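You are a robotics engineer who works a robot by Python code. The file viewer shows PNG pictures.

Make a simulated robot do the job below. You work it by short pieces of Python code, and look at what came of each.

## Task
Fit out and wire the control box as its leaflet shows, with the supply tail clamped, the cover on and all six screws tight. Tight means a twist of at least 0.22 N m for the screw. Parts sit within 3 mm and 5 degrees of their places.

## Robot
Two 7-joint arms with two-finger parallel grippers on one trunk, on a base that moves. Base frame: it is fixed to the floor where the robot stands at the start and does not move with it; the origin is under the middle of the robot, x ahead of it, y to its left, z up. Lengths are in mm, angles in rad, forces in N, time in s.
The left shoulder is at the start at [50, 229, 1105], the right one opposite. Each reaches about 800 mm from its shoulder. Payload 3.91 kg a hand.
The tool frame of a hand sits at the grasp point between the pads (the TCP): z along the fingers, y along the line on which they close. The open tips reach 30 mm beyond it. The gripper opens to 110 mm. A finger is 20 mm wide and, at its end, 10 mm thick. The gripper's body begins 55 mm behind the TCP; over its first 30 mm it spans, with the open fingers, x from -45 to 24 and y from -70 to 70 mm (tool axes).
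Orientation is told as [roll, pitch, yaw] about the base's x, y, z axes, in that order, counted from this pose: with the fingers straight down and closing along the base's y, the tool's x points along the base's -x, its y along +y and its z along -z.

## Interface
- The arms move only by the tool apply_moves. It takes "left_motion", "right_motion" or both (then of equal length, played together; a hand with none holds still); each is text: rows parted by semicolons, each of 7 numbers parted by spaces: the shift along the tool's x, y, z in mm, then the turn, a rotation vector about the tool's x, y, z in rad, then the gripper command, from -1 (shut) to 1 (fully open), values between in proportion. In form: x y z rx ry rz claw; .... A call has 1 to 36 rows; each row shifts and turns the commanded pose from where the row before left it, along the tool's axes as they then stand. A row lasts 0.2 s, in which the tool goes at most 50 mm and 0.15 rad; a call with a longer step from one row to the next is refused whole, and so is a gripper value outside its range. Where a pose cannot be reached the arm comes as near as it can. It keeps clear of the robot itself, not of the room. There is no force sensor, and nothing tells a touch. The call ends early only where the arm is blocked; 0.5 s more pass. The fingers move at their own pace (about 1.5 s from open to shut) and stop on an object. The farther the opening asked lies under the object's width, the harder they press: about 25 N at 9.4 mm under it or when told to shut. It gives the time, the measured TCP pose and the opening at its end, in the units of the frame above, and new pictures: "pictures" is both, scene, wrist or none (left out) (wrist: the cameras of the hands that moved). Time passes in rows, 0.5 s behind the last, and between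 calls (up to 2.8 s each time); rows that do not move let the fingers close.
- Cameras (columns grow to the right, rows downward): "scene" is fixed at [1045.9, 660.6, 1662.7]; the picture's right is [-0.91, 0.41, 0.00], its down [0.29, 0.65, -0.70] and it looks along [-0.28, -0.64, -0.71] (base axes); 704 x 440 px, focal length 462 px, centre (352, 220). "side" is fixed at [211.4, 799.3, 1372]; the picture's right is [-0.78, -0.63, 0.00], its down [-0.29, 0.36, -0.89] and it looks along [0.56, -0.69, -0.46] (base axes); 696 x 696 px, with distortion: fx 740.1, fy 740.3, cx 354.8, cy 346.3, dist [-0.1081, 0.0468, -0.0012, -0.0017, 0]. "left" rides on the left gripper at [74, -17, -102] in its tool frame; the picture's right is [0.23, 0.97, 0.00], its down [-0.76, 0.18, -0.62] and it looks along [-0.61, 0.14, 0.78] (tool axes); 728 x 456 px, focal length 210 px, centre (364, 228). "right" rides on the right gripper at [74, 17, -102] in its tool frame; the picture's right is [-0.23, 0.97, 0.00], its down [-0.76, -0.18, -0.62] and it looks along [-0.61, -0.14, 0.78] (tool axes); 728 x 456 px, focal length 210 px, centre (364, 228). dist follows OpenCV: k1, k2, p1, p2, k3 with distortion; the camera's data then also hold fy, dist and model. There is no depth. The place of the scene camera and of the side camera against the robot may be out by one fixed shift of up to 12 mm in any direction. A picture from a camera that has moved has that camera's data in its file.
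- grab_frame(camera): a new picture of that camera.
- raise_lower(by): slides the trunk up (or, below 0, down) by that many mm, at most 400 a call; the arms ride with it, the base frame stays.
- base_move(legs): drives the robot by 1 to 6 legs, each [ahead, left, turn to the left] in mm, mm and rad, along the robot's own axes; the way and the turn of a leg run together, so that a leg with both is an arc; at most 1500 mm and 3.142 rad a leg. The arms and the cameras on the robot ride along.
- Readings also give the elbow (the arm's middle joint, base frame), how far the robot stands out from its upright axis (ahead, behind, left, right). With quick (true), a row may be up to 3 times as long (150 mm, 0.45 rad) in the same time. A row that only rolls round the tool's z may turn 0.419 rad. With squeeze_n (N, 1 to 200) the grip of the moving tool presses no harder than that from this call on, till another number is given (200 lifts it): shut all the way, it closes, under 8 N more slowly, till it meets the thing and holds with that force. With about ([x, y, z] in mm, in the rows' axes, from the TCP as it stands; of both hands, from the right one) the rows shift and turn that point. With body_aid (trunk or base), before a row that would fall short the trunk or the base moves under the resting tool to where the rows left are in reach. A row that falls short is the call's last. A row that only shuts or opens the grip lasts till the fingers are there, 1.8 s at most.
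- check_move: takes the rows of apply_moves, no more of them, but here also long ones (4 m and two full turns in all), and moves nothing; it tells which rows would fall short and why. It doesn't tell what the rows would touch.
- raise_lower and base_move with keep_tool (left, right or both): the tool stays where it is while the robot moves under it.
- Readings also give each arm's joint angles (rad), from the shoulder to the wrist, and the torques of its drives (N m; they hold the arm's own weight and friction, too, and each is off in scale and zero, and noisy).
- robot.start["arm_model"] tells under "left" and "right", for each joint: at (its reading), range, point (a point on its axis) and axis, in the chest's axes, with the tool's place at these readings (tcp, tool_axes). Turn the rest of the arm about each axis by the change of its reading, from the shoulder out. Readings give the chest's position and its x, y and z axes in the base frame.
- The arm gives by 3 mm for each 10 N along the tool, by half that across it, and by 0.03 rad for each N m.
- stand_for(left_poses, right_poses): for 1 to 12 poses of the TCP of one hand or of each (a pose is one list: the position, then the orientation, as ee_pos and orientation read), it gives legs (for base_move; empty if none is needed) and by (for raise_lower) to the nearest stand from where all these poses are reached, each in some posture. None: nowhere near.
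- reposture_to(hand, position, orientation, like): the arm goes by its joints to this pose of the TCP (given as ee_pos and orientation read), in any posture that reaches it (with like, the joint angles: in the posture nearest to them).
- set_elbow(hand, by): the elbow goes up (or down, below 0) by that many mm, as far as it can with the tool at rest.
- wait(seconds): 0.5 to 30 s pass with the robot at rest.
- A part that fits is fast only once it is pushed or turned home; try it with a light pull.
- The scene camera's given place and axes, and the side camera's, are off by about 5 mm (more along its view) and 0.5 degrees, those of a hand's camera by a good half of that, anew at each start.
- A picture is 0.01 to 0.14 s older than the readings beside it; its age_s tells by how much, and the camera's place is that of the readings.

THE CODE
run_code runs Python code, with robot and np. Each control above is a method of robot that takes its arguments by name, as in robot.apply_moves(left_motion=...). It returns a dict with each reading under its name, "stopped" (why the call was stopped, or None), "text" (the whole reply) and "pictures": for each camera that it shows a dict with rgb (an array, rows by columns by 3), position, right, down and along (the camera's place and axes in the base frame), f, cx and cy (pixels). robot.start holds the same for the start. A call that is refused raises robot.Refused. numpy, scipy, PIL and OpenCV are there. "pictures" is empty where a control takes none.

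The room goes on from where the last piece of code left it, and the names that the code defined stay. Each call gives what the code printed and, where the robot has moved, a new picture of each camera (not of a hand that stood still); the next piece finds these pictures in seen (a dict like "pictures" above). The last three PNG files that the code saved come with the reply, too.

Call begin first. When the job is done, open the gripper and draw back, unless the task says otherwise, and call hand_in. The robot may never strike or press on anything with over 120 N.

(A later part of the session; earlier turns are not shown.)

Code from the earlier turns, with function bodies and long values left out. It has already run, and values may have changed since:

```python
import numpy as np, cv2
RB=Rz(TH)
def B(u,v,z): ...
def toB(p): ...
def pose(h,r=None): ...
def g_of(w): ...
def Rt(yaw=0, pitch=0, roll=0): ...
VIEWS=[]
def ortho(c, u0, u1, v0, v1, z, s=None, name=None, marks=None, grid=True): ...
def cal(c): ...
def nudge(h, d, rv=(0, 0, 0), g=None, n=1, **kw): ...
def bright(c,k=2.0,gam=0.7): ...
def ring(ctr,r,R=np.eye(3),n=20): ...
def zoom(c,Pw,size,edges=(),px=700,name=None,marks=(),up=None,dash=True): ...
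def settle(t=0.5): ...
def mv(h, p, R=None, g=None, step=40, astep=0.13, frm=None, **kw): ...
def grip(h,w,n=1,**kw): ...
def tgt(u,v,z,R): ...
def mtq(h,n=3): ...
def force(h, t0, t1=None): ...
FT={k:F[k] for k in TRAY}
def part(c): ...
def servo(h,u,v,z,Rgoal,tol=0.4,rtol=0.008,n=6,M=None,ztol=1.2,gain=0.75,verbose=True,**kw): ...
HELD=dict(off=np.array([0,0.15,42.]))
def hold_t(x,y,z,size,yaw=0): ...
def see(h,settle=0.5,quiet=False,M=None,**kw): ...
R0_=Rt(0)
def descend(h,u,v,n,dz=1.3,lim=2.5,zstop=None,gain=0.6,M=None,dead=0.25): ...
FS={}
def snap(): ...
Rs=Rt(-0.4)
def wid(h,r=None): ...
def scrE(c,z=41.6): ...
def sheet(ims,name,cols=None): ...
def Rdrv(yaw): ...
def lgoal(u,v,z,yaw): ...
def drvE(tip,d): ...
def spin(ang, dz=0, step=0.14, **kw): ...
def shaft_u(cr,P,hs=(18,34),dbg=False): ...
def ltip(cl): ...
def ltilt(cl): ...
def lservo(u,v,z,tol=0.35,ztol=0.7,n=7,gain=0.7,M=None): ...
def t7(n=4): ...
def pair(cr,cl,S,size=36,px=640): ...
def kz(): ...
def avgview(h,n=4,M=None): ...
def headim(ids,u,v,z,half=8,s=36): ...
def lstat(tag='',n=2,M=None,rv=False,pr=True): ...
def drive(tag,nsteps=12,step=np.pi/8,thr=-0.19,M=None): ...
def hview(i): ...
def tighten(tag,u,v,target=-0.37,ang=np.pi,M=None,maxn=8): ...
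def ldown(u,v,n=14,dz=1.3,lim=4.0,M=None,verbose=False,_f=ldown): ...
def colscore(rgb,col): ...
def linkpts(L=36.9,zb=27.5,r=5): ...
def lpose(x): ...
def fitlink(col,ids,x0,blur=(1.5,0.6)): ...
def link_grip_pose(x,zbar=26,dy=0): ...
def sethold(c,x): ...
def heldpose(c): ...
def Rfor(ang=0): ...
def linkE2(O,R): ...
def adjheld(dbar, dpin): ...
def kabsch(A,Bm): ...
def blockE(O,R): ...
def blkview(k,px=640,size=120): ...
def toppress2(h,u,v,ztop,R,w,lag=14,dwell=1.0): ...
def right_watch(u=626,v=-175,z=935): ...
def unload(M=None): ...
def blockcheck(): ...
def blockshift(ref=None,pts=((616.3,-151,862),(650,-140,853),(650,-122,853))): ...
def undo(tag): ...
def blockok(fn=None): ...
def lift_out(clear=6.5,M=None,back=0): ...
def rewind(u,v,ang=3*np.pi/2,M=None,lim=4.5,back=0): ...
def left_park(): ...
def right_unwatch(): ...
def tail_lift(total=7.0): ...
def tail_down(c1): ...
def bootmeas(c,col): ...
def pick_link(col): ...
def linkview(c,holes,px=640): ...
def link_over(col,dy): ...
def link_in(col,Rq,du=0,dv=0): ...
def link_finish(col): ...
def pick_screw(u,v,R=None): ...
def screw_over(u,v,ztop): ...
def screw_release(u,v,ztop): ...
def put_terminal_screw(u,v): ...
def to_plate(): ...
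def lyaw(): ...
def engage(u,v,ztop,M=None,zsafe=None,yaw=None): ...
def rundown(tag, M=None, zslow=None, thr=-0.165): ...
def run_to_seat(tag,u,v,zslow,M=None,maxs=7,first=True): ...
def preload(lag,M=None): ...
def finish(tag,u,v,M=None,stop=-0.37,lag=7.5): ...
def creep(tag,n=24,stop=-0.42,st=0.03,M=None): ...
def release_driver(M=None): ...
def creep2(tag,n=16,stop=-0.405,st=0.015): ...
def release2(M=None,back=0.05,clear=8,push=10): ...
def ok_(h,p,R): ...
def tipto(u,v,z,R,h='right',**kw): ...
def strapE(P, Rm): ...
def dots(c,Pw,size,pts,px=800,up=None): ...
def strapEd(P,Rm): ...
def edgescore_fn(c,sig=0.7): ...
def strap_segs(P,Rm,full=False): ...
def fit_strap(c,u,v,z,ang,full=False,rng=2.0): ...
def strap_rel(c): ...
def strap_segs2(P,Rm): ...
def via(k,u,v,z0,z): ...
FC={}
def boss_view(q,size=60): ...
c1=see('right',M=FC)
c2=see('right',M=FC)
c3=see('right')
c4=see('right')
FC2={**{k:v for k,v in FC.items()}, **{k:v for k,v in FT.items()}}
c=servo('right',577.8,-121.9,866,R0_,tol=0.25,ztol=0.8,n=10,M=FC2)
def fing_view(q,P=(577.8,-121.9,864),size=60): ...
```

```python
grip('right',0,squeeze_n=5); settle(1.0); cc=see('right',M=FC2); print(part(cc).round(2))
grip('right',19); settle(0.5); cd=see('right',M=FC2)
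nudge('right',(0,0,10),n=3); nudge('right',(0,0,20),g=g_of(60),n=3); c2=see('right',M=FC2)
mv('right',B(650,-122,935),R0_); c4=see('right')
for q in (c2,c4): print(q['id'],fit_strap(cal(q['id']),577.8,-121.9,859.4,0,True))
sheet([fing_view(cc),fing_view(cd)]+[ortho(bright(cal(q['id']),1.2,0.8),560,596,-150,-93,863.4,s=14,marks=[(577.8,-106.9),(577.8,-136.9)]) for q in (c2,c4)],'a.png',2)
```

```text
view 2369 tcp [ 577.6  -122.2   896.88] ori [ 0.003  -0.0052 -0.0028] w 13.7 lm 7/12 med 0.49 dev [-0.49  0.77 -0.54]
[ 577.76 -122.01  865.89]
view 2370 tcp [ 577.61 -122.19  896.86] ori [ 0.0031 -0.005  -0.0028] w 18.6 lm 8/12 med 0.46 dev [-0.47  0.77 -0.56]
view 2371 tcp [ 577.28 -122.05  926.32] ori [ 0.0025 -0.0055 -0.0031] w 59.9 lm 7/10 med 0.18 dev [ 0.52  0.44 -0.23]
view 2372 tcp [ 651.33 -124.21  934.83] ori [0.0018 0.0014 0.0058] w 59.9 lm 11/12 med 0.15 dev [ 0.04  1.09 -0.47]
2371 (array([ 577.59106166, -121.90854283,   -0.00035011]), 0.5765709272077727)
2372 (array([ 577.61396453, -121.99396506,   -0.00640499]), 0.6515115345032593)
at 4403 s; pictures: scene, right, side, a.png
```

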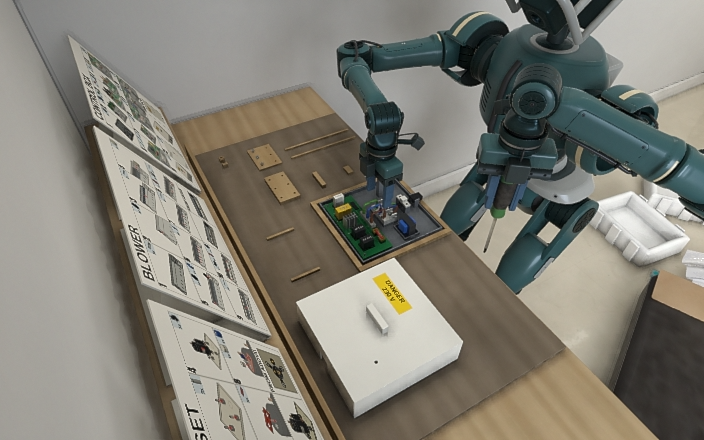

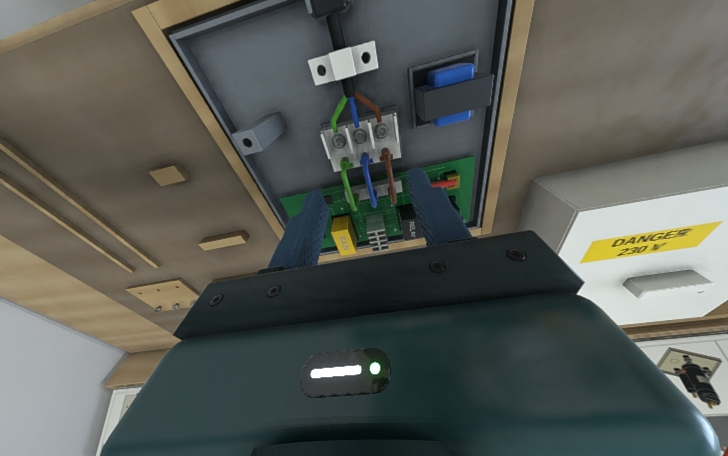

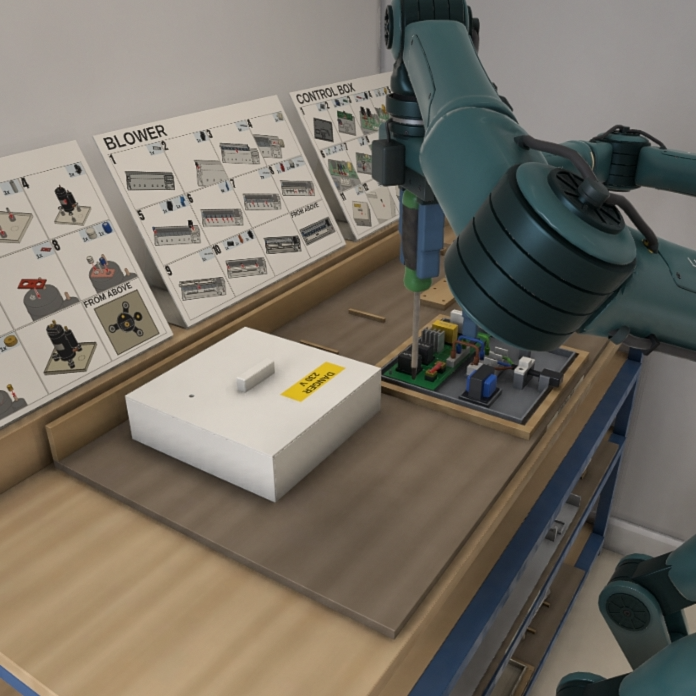

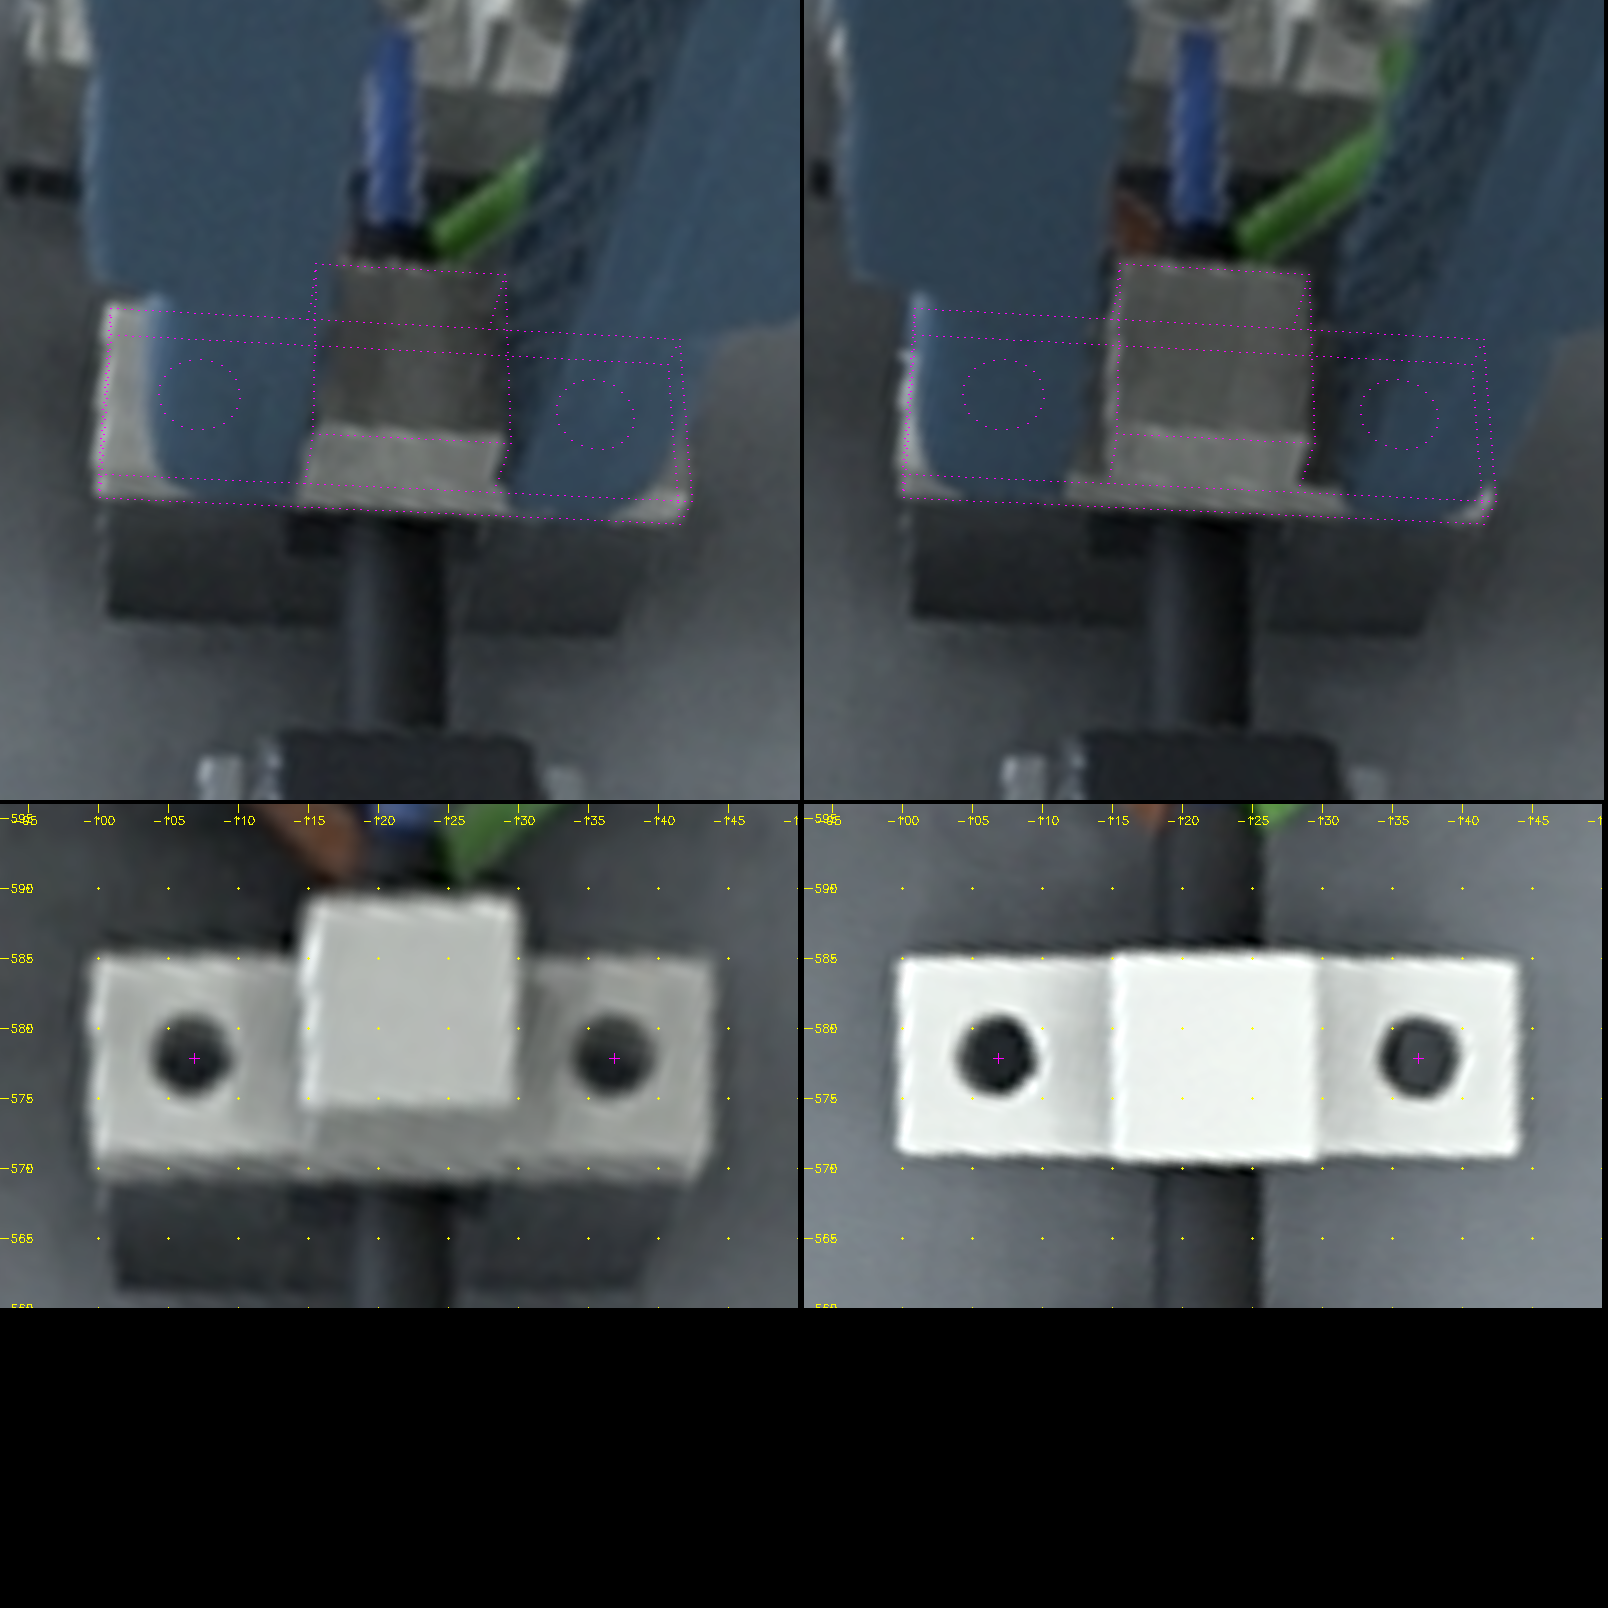

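```python
grip('right',0,squeeze_n=15)
mv('right',B(577.8,-121.9,925),R0_)
c=servo('right',577.8,-121.9,874,R0_,tol=0.5,M=FC2)
t0=mtq('right',2)
for k in range(6):
    nudge('right',(0,0,-2.6),n=3); c=see('right',quiet=True,M=FC2); print(part(c).round(2),force('right',t0)[:3].round(1))
settle(1.0)
nudge('right',(0,0,8),n=4); nudge('right',(0,0,10),n=4); nudge('right',(0,0,25),g=g_of(60),n=3); c2=see('right',M=FC2)
mv('right',B(650,-122,935),R0_); c4=see('right')
for q in (c2,c4): print(q['id'],fit_strap(cal(q['id']),577.8,-121.9,859.4,0,True))
sheet([ortho(bright(cal(q['id']),1.2,0.8),560,596,-150,-93,863.4,s=14,marks=[(577.8,-106.9),(577.8,-136.9)]) for q in (c2,c4)],'a.png',2)
```

```text
servo it 4 err [ 0.39  0.22 -0.05] [-0.0016 -0.0005  0.0034] lm 10/15 med 0.42 dev [-0.01  0.42 -0.48]
[ 577.5  -122.04  871.83] [ 0.1  1.1 -0. ]
[ 577.51 -122.02  871.82] [-0.7 -0.7  7. ]
[ 577.49 -122.01  871.83] [ 0.1 -3.7 13.6]
[ 577.52 -122.03  871.76] [-1.6 -2.6 19.4]
[ 577.51 -122.04  871.78] [-1.5 -2.9 23.4]
[ 577.51 -122.03  871.73] [-2.2 -4.1 29.7]
view 2384 tcp [ 576.99 -121.81  931.69] ori [ 0.002   0.0009 -0.0039] w 59.8 lm 7/10 med 0.15 dev [-0.25  0.25 -0.57]
view 2385 tcp [ 649.2  -122.16  935.54] ori [0.002  0.0036 0.0037] w 59.8 lm 10/12 med 0.24 dev [ 0.04  0.37 -0.48]
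2384 (array([ 577.67772446, -121.99638311,    0.00301369]), 0.5873416670277717)
2385 (array([ 577.65715848, -121.95409375,   -0.00428374]), 0.6626821170411658)
at 4427 s; pictures: scene, side, a.png
```

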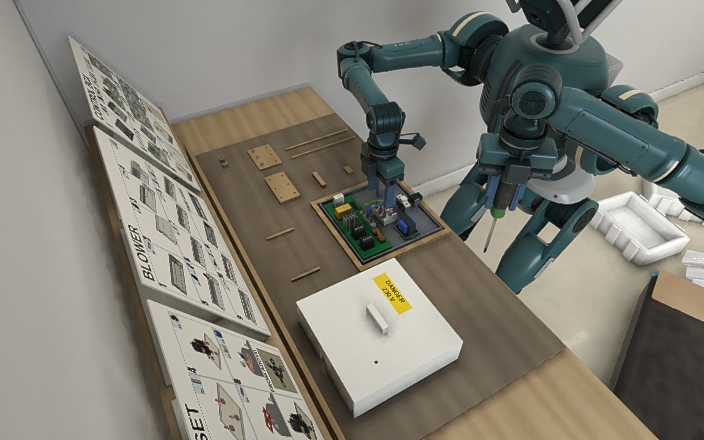

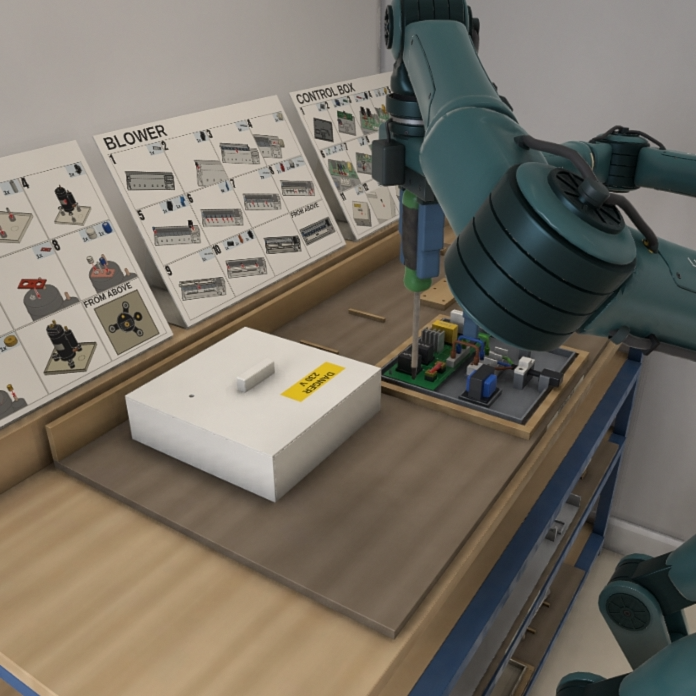

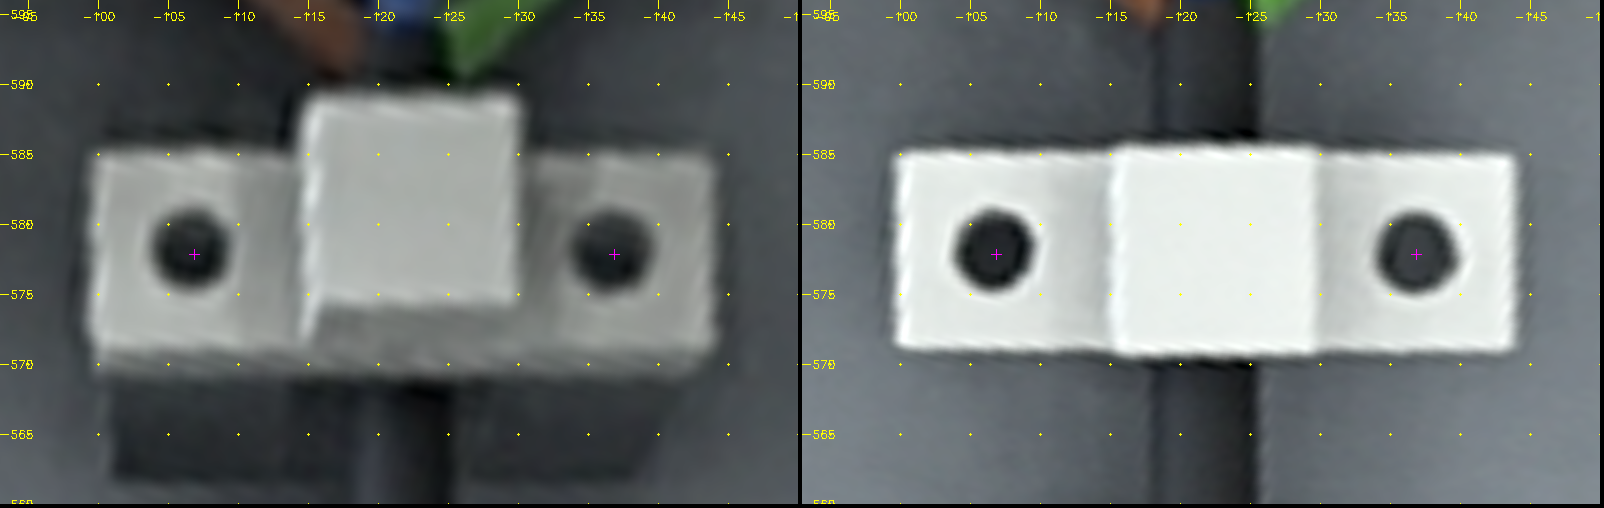

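```python
def pick_screw2(u,v,xo,R=None):
    R=Rs if R is None else R
    HELD.clear(); hold_t(xo,0,0,(1,1,1))
    mv('right',B(u,v,925),R,g=g_of(16))
    c=servo('right',u-0.2,v-0.35,882,R,tol=0.5,M=FS,n=5)
    c0=servo('right',u-0.2,v-0.35,872.6,R,tol=0.35,ztol=0.4,M=FS,n=8)
    grip('right',0,squeeze_n=15); c1=see('right',M=FS)
    nudge('right',(0,0,5),n=3); nudge('right',(0,0,25),n=3); c2=see('right',M=FS)
    k=cal(c1['id']); o=k['R'].T@(B(u,v,831)-k['tcp']); print('screw tip in tool',o.round(2))
    hold_t(o[0],0.15,o[2],(5,5,1))
    return c0,c1,c2
def screwE(c):
    P,Rm=heldpose(c); z=-c['R'][:,2]; Rr=c['R']
    return ring(P,2.5,Rr)+ring(P+z*10,4.3,Rr)+ring(P+z*14.5,4.3,Rr)+[(P,P+z*14.5)]
def screw_view(q,size=30,px=600,more=[]):
    k=cal(q['id']); return zoom(bright(k,1.5,0.8),heldpose(k)[0]-k['R'][:,2]*5,size,[screwE(k)]+more,px)
to_plate()
cs=pick_screw2(823.6,-457.4,-4.5)
sheet([screw_view(q) for q in cs],'a.png',3)
```

```text
servo it 2 err [-0.1  -0.33  0.05] [ 0.0028 -0.0025  0.0013] lm 9/10 med 0.07 dev [ 0.52  0.14 -0.35]
  servo it 2 err [-0.14 -0.25  0.01] [ 0.0024 -0.0034  0.0012] lm 8/10 med 0.11 dev [-0.36  0.05 -0.08]
view 2392 tcp [ 819.59 -455.9   872.68] ori [-0.0038  0.0023 -0.4015] w 7.4 lm 10/11 med 0.14 dev [-0.38  0.07 -0.1 ]
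view 2393 tcp [ 818.75 -457.61  903.29] ori [-0.0036  0.0015 -0.4014] w 7.4 lm 11/11 med 0.10 dev [-0.06 -0.83  0.09]
screw tip in tool [-4.37  0.35 41.66]
at 4442 s; pictures: scene, right, side, a.png
```

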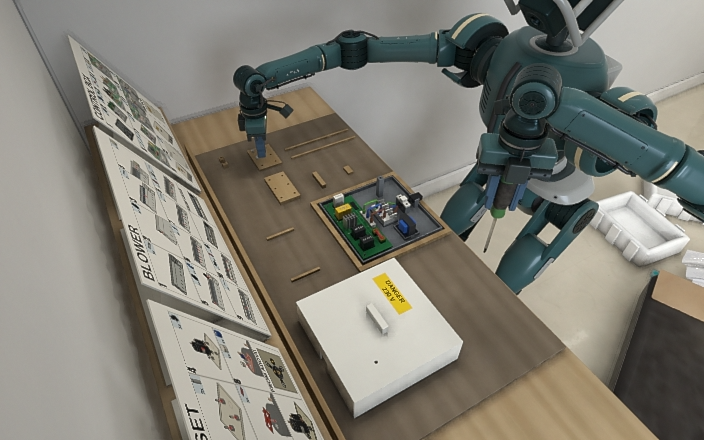

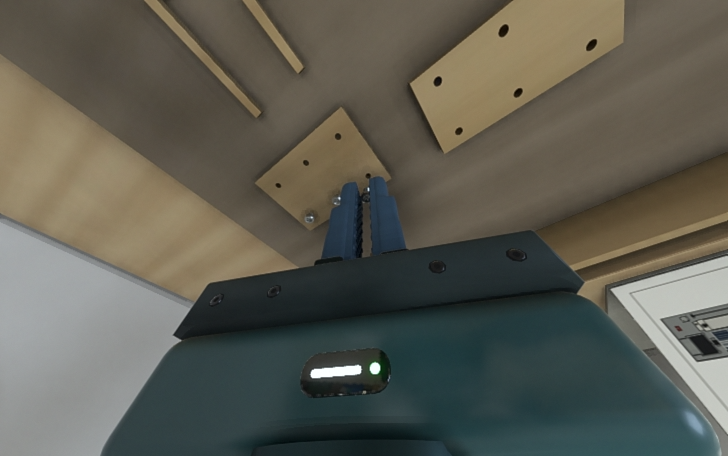

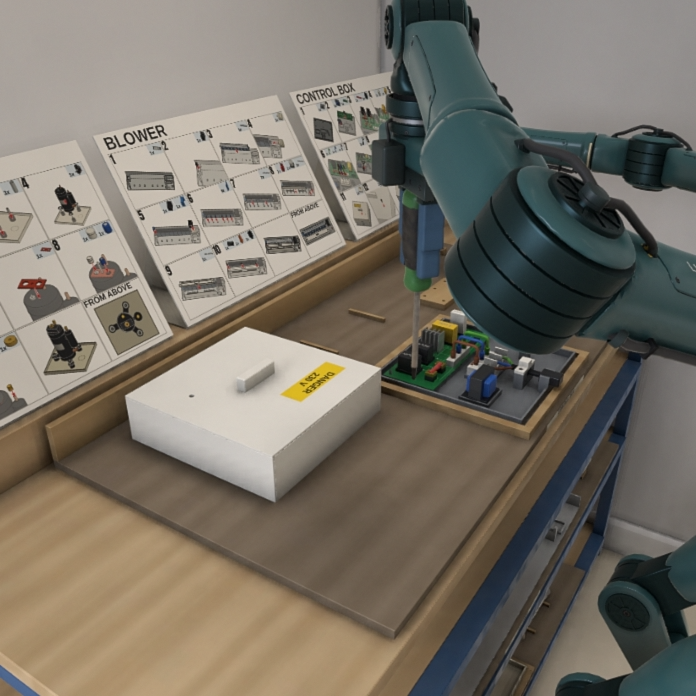

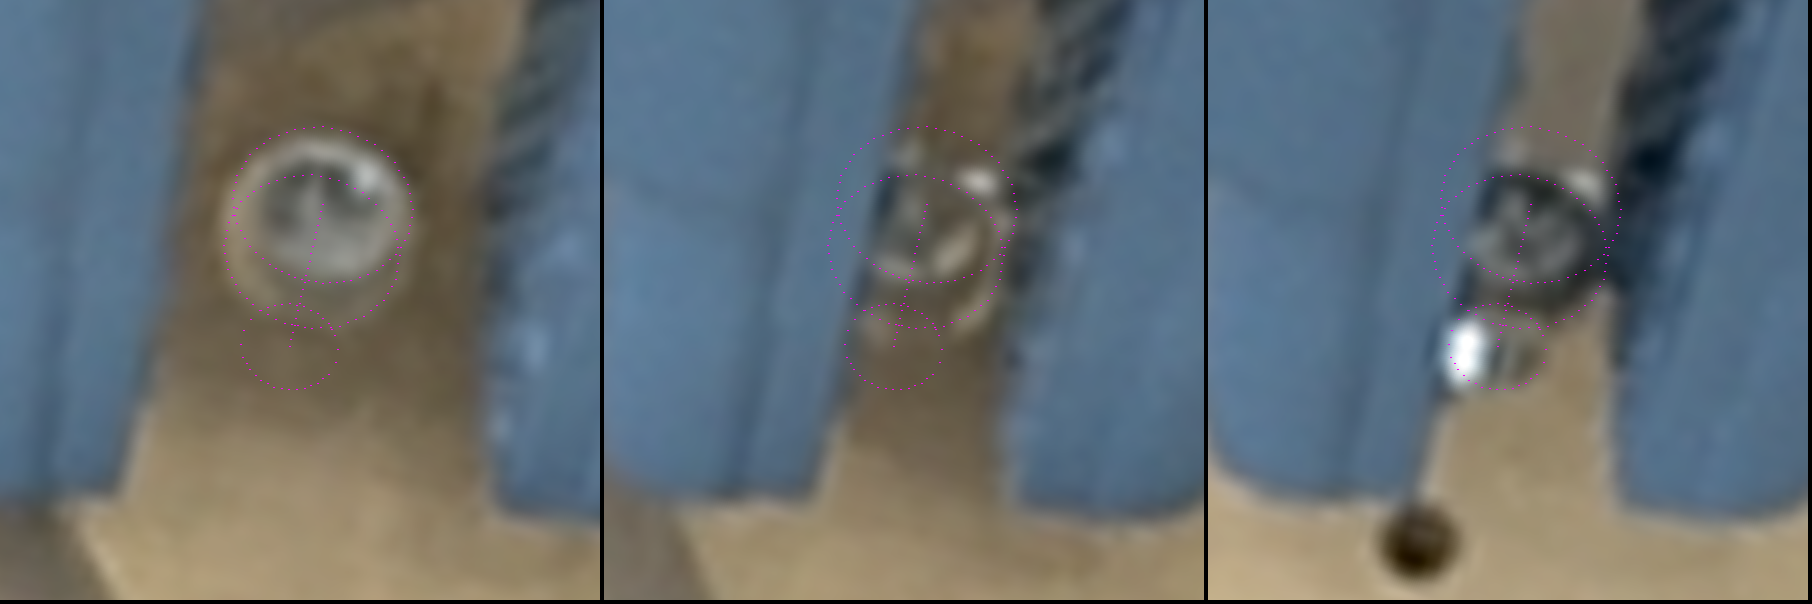

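```python
Rk=Rt(-np.pi/2)
def screw_over2(u,v,ztop,R,M):
    p,R1=pose('right'); t=toB(p)
    mv('right',B(t[0]-20,t[1]+20,975),R1)
    mv('right',B(640,-200,985),Rt(-1.0))
    mv('right',tgt(u,v,ztop+50,R),R)
    c=servo('right',u,v,ztop+18,R,tol=0.5,M=M)
    return c
c=screw_over2(577.8,-106.9,863.4,Rk,FC2)
print(list(VIEWS[c['id']]['lm']))
print(fit_strap(cal(c['id']),577.8,-121.9,859.4,0,True))
sheet([zoom(bright(cal(c['id']),1.3,0.8),B(577.8,-112,868),60,[screwE(cal(c['id'])),strapEd(B(577.7,-121.95,859.4),RB)],900)],'a.png',1)
```

```text
servo it 1 err [ 0.11 -0.12  0.86] [-0.0038 -0.0015 -0.0033] lm 15/16 med 0.27 dev [-0.92 -0.23  0.7 ]
['tl', 'p_d2', 'p_d5', 'p_e2', 'p_e3', 'p_ic1', 'p_e4', 'f_cl1', 'f_cl2', 'f_d11', 'rel1', 'rel2', 'fc_l', 'ts_2', 'tm_r']
(array([ 577.22895129, -121.78053829,   -0.02425788]), 0.37620714661800536)
at 4450 s; pictures: scene, right, side, a.png
```

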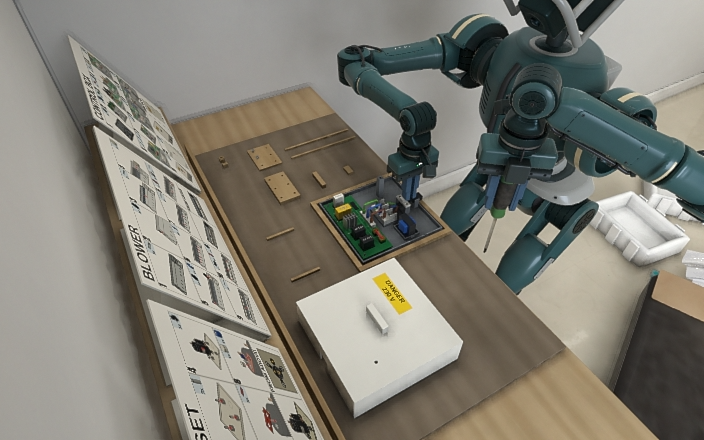

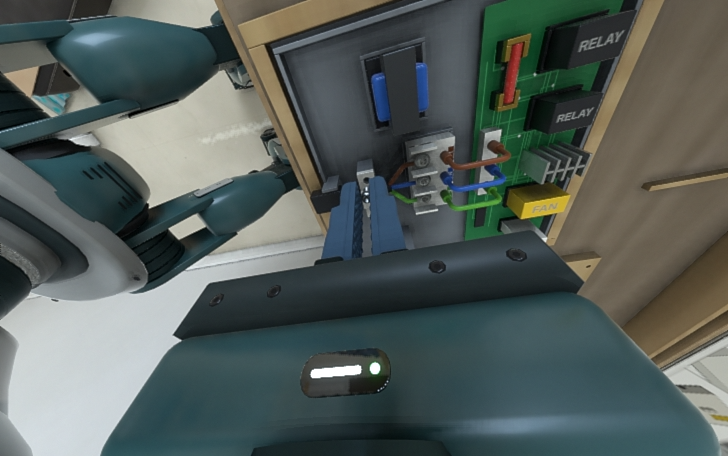

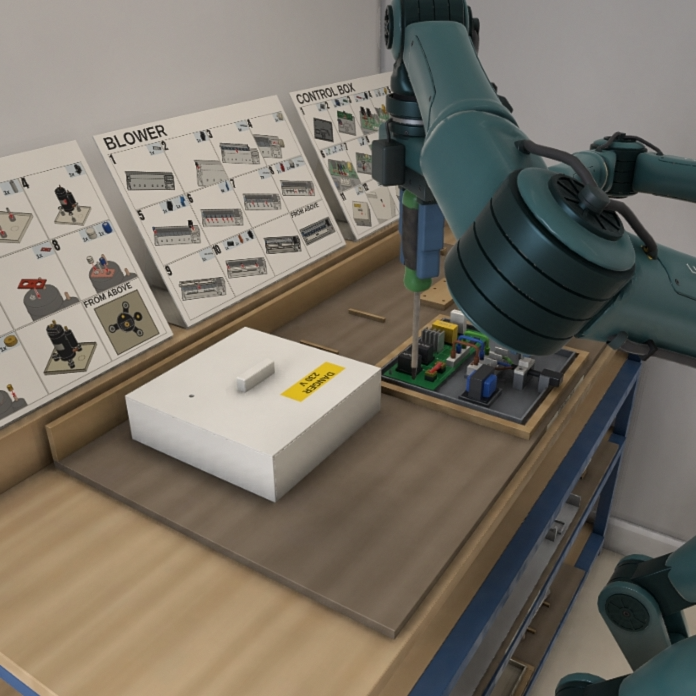

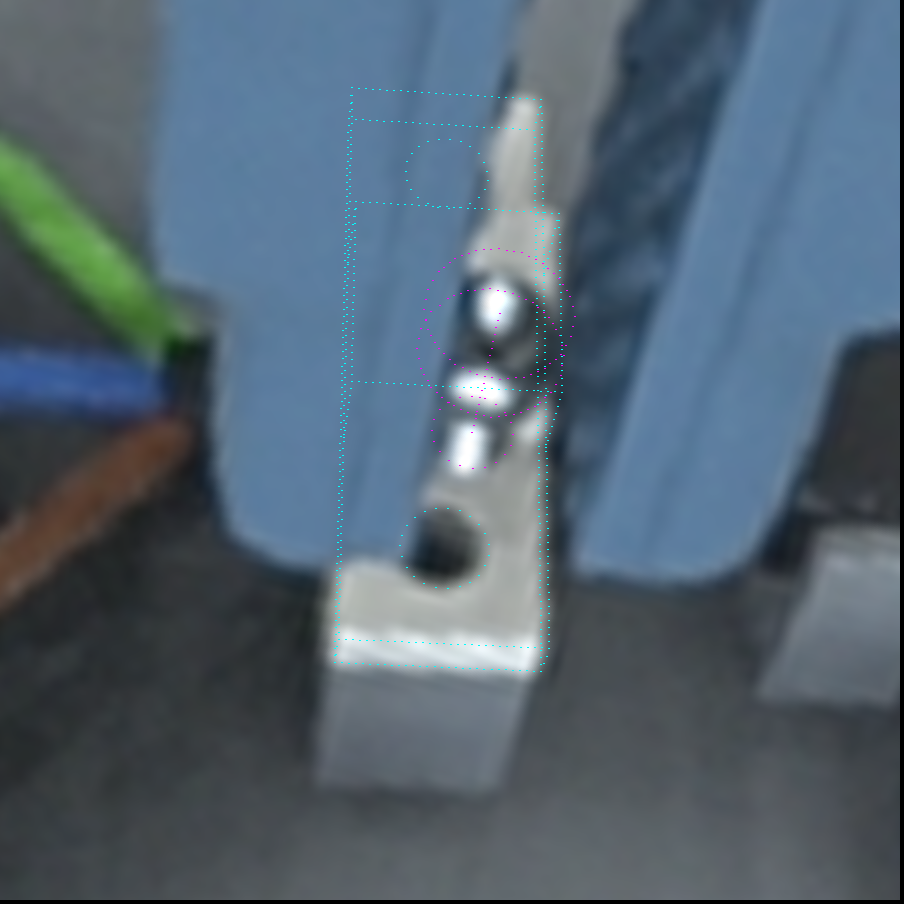

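```python
c1=servo('right',578.0,-106.9,866.4,Rk,tol=0.3,ztol=0.8,n=8,M=FC2)
def sv(q,u,v,size=40,px=640): 
    k=cal(q['id']); return zoom(bright(k,1.3,0.8),B(u,v,866),size,[screwE(k),strapEd(B(577.7,-121.95,859.4),RB)],px)
c=descend('right',578.0,-106.9,11,dz=1.0,lim=1.6,zstop=856.3,M=FC2)
sheet([sv(c1,578,-107),sv(c,578,-107)],'a.png',2)
```

```text
servo it 2 err [ 0.04 -0.1   0.05] [-0.0043 -0.0016 -0.0036] lm 11/13 med 0.31 dev [-0.63  0.59  0.45]
cmd -1.0 lag -0.1 part [ 577.96 -106.84  865.29] ori [-0.001  0.004 -1.568] F [ 0.3  0.3 -0.4] lm 12/14
cmd -2.0 lag -0.8 part [ 578.03 -106.83  863.64] ori [-0.     0.005 -1.567] F [ 0.1 -0.3 -0. ] lm 12/14
cmd -3.0 lag -0.7 part [ 578.07 -106.82  862.72] ori [-0.001  0.004 -1.567] F [ 0.3  0.1 -0.3] lm 12/14
cmd -4.0 lag -0.7 part [ 578.13 -106.8   861.69] ori [-0.001  0.004 -1.567] F [ 0.4 -0.1 -0. ] lm 10/14
cmd -5.0 lag 0.3 part [ 578.14 -106.79  861.73] ori [-0.001  0.004 -1.567] F [ 0.  -0.6  0. ] lm 10/14
cmd -6.0 lag -0.3 part [ 578.17 -106.77  860.07] ori [-0.     0.004 -1.567] F [ 0.4 -0.3 -0.1] lm 10/13
cmd -7.0 lag -0.4 part [ 577.94 -106.89  859.03] ori [-0.001  0.004 -1.568] F [-0.5 -0.6 -0.3] lm 8/12 
cmd -8.0 lag -1.1 part [ 577.7  -107.16  857.27] ori [-0.002  0.004 -1.568] F [-0.9 -0.2 -2. ] lm 11/12
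cmd -9.0 lag -0.1 part [ 577.68 -107.15  857.3 ] ori [-0.002  0.001 -1.568] F [-1.8 -3.2 -0.3] lm 11/12
cmd -10.0 lag 0.9 part [ 577.66 -107.13  857.3 ] ori [-0.002  0.001 -1.568] F [-1.7 -3.5  1.9] lm 11/12
cmd -11.0 lag 1.9 part [ 577.66 -107.14  857.29] ori [-0.001  0.001 -1.568] F [-1.6 -3.6  3.7] lm 10/12
at 4464 s; pictures: scene, right, side, a.png
```

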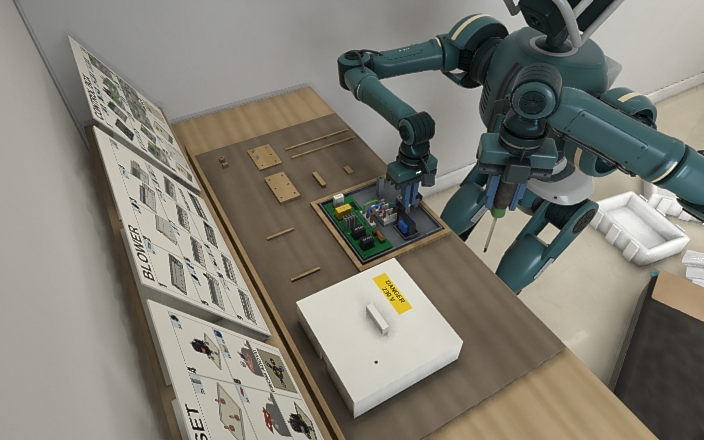

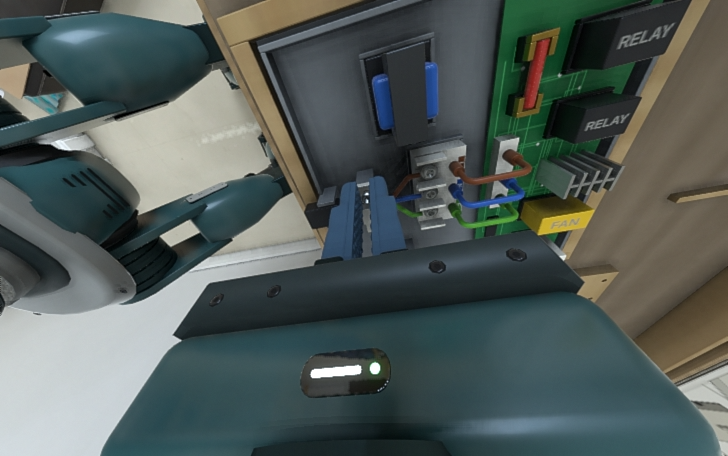

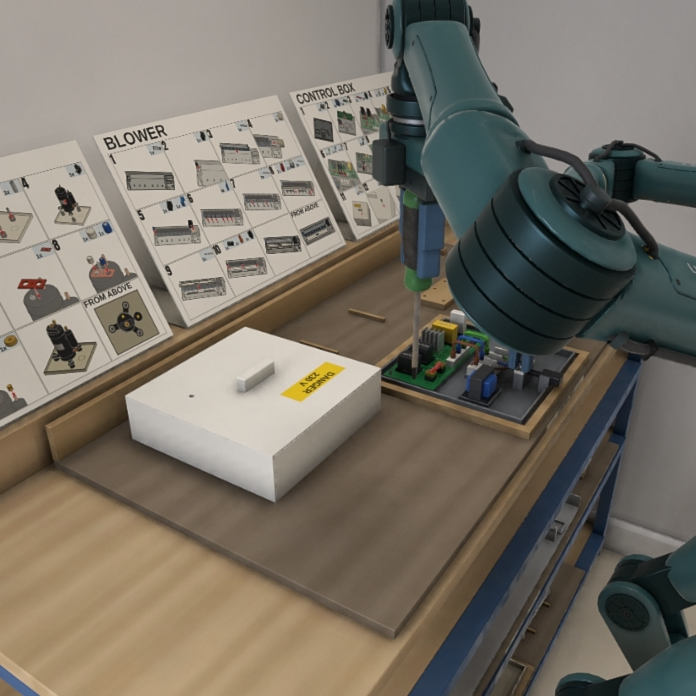

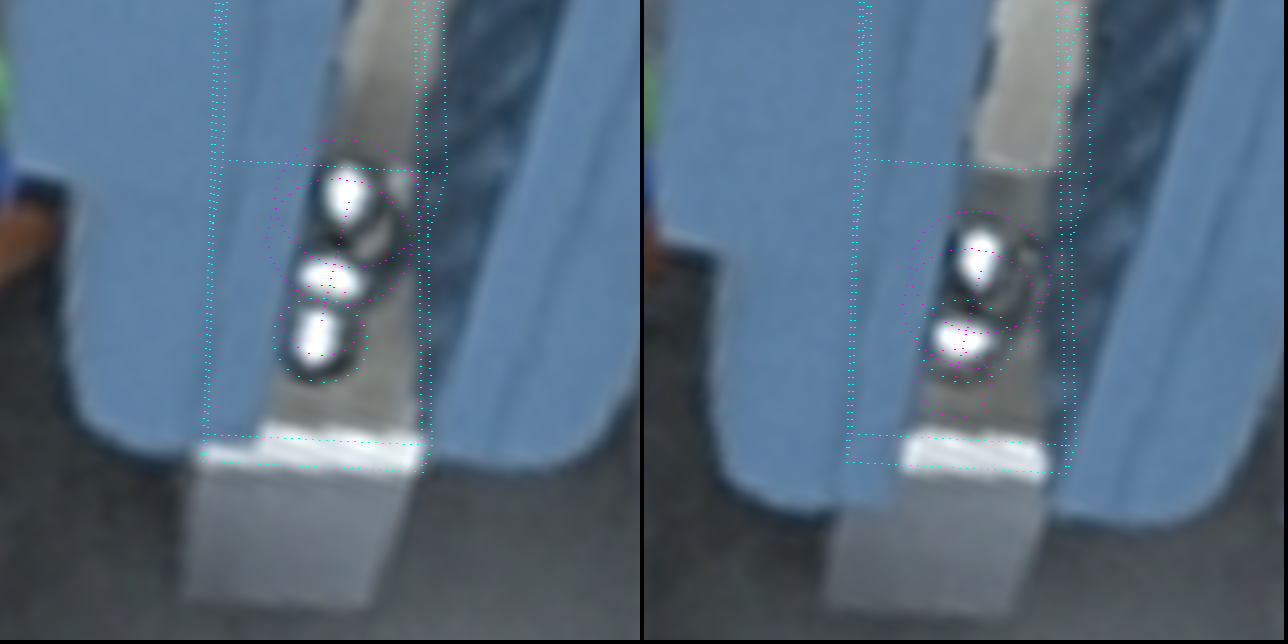

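```python
nudge('right',(0,0,1.6),n=2)
grip('right',12.5); settle(0.5); c3=see('right',quiet=True,M=FC2)
nudge('right',(0,0.5,7),n=3); nudge('right',(0,0,15),g=g_of(30),n=3); nudge('right',(0,-20,15),n=3); c5=see('right',M=FC2)
ims=[sv(c3,578,-107),zoom(bright(cal(c5['id']),1.2,0.8),B(577.8,-118,866),56,[ring(B(577.8,-106.9,871.6),4.3),strapEd(B(577.7,-121.95,859.4),RB)],640)]
to_plate()
cs=pick_screw2(823.6,-492.4,4.5)
sheet(ims+[screw_view(q,px=640) for q in cs],'a.png',3)
```

```text
view 2412 tcp [ 578.64 -121.37  934.92] ori [-0.0043  0.001  -1.5755] w 29.6 lm 14/14 med 0.22 dev [-0.95  1.07  0.18]
  servo it 4 err [0.72 0.13 0.29] [ 0.0026 -0.0007  0.0024] lm 7/7 med 0.13 dev [-0.28 -0.28 -0.15]
  servo it 7 err [ 0.75 -0.35  0.57] [ 0.0011 -0.0015  0.0022] lm 7/7 med 0.12 dev [-0.32  0.25 -0.17]
view 2428 tcp [ 827.15 -493.79  872.23] ori [ 0.0023 -0.0009 -0.4025] w 7.9 lm 6/7 med 0.13 dev [ 0.43  0.07 -0.7 ]
view 2429 tcp [ 827.67 -494.46  901.92] ori [ 0.0013  0.0002 -0.4034] w 7.7 lm 8/8 med 0.09 dev [ 0.09  0.84 -0.49]
screw tip in tool [ 3.84 -0.2  41.22]
at 4494 s; pictures: scene, right, side, a.png
```

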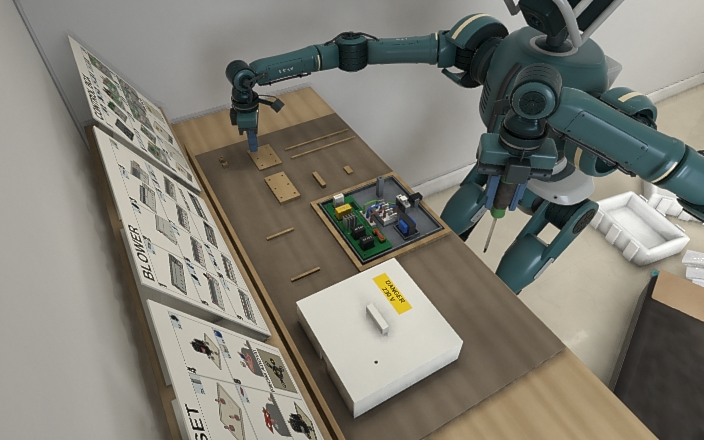

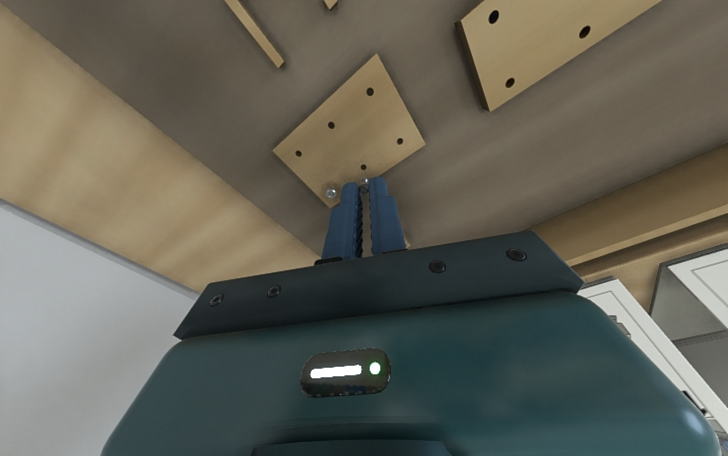

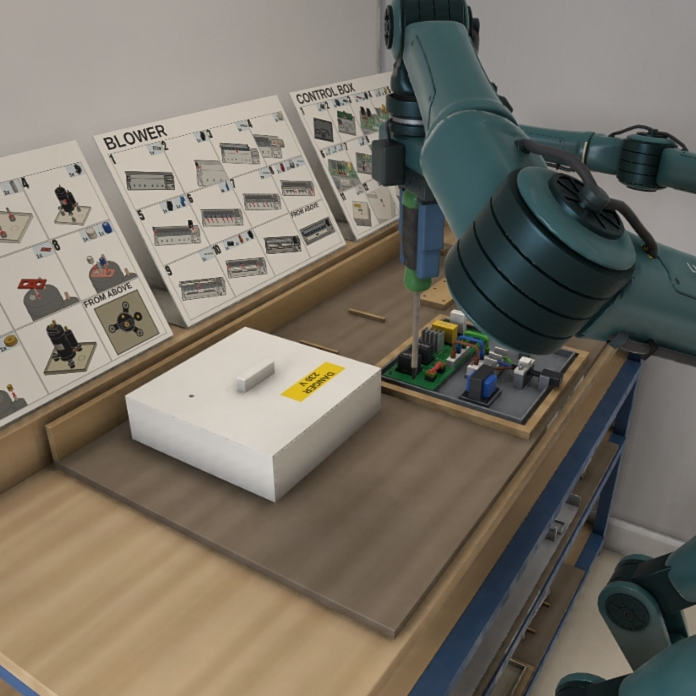

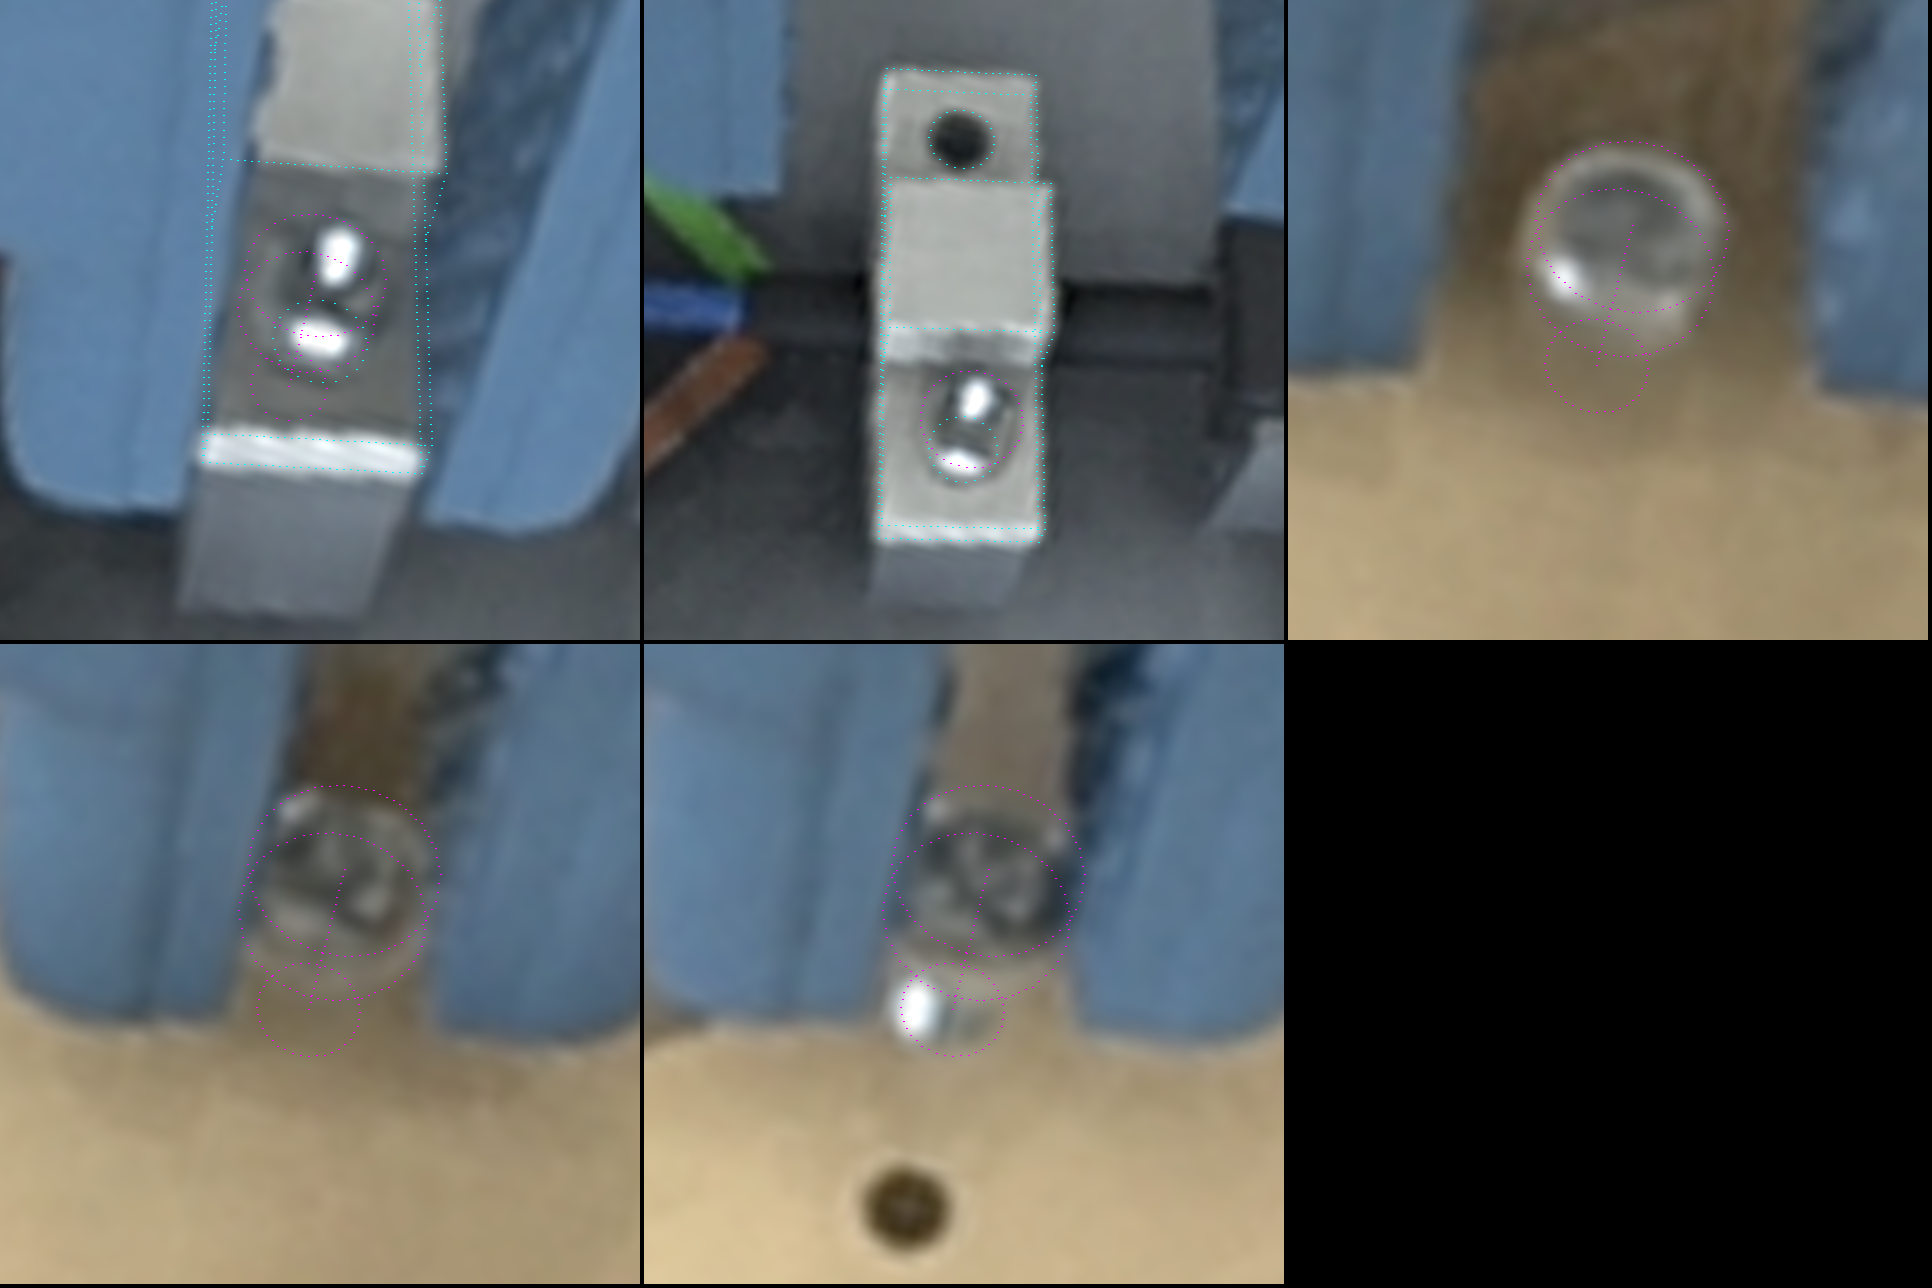

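```python
c=screw_over2(577.85,-136.9,863.4,Rk,FC2)
c1=servo('right',577.85,-136.95,866.4,Rk,tol=0.3,ztol=0.8,n=8,M=FC2)
sheet([sv(c,578,-135,50),sv(c1,578,-137)],'a.png',2)
```

```text
servo it 2 err [0.26 0.36 0.17] [-0.0019  0.0018 -0.0032] lm 9/11 med 0.16 dev [-0.77  0.7  -0.63]
  servo it 7 err [ 0.16 -0.06 -0.3 ] [-0.0013  0.0026 -0.0034] lm 10/11 med 0.20 dev [-1.09  0.66  0.16]
at 4511 s; pictures: scene, right, side, a.png
```

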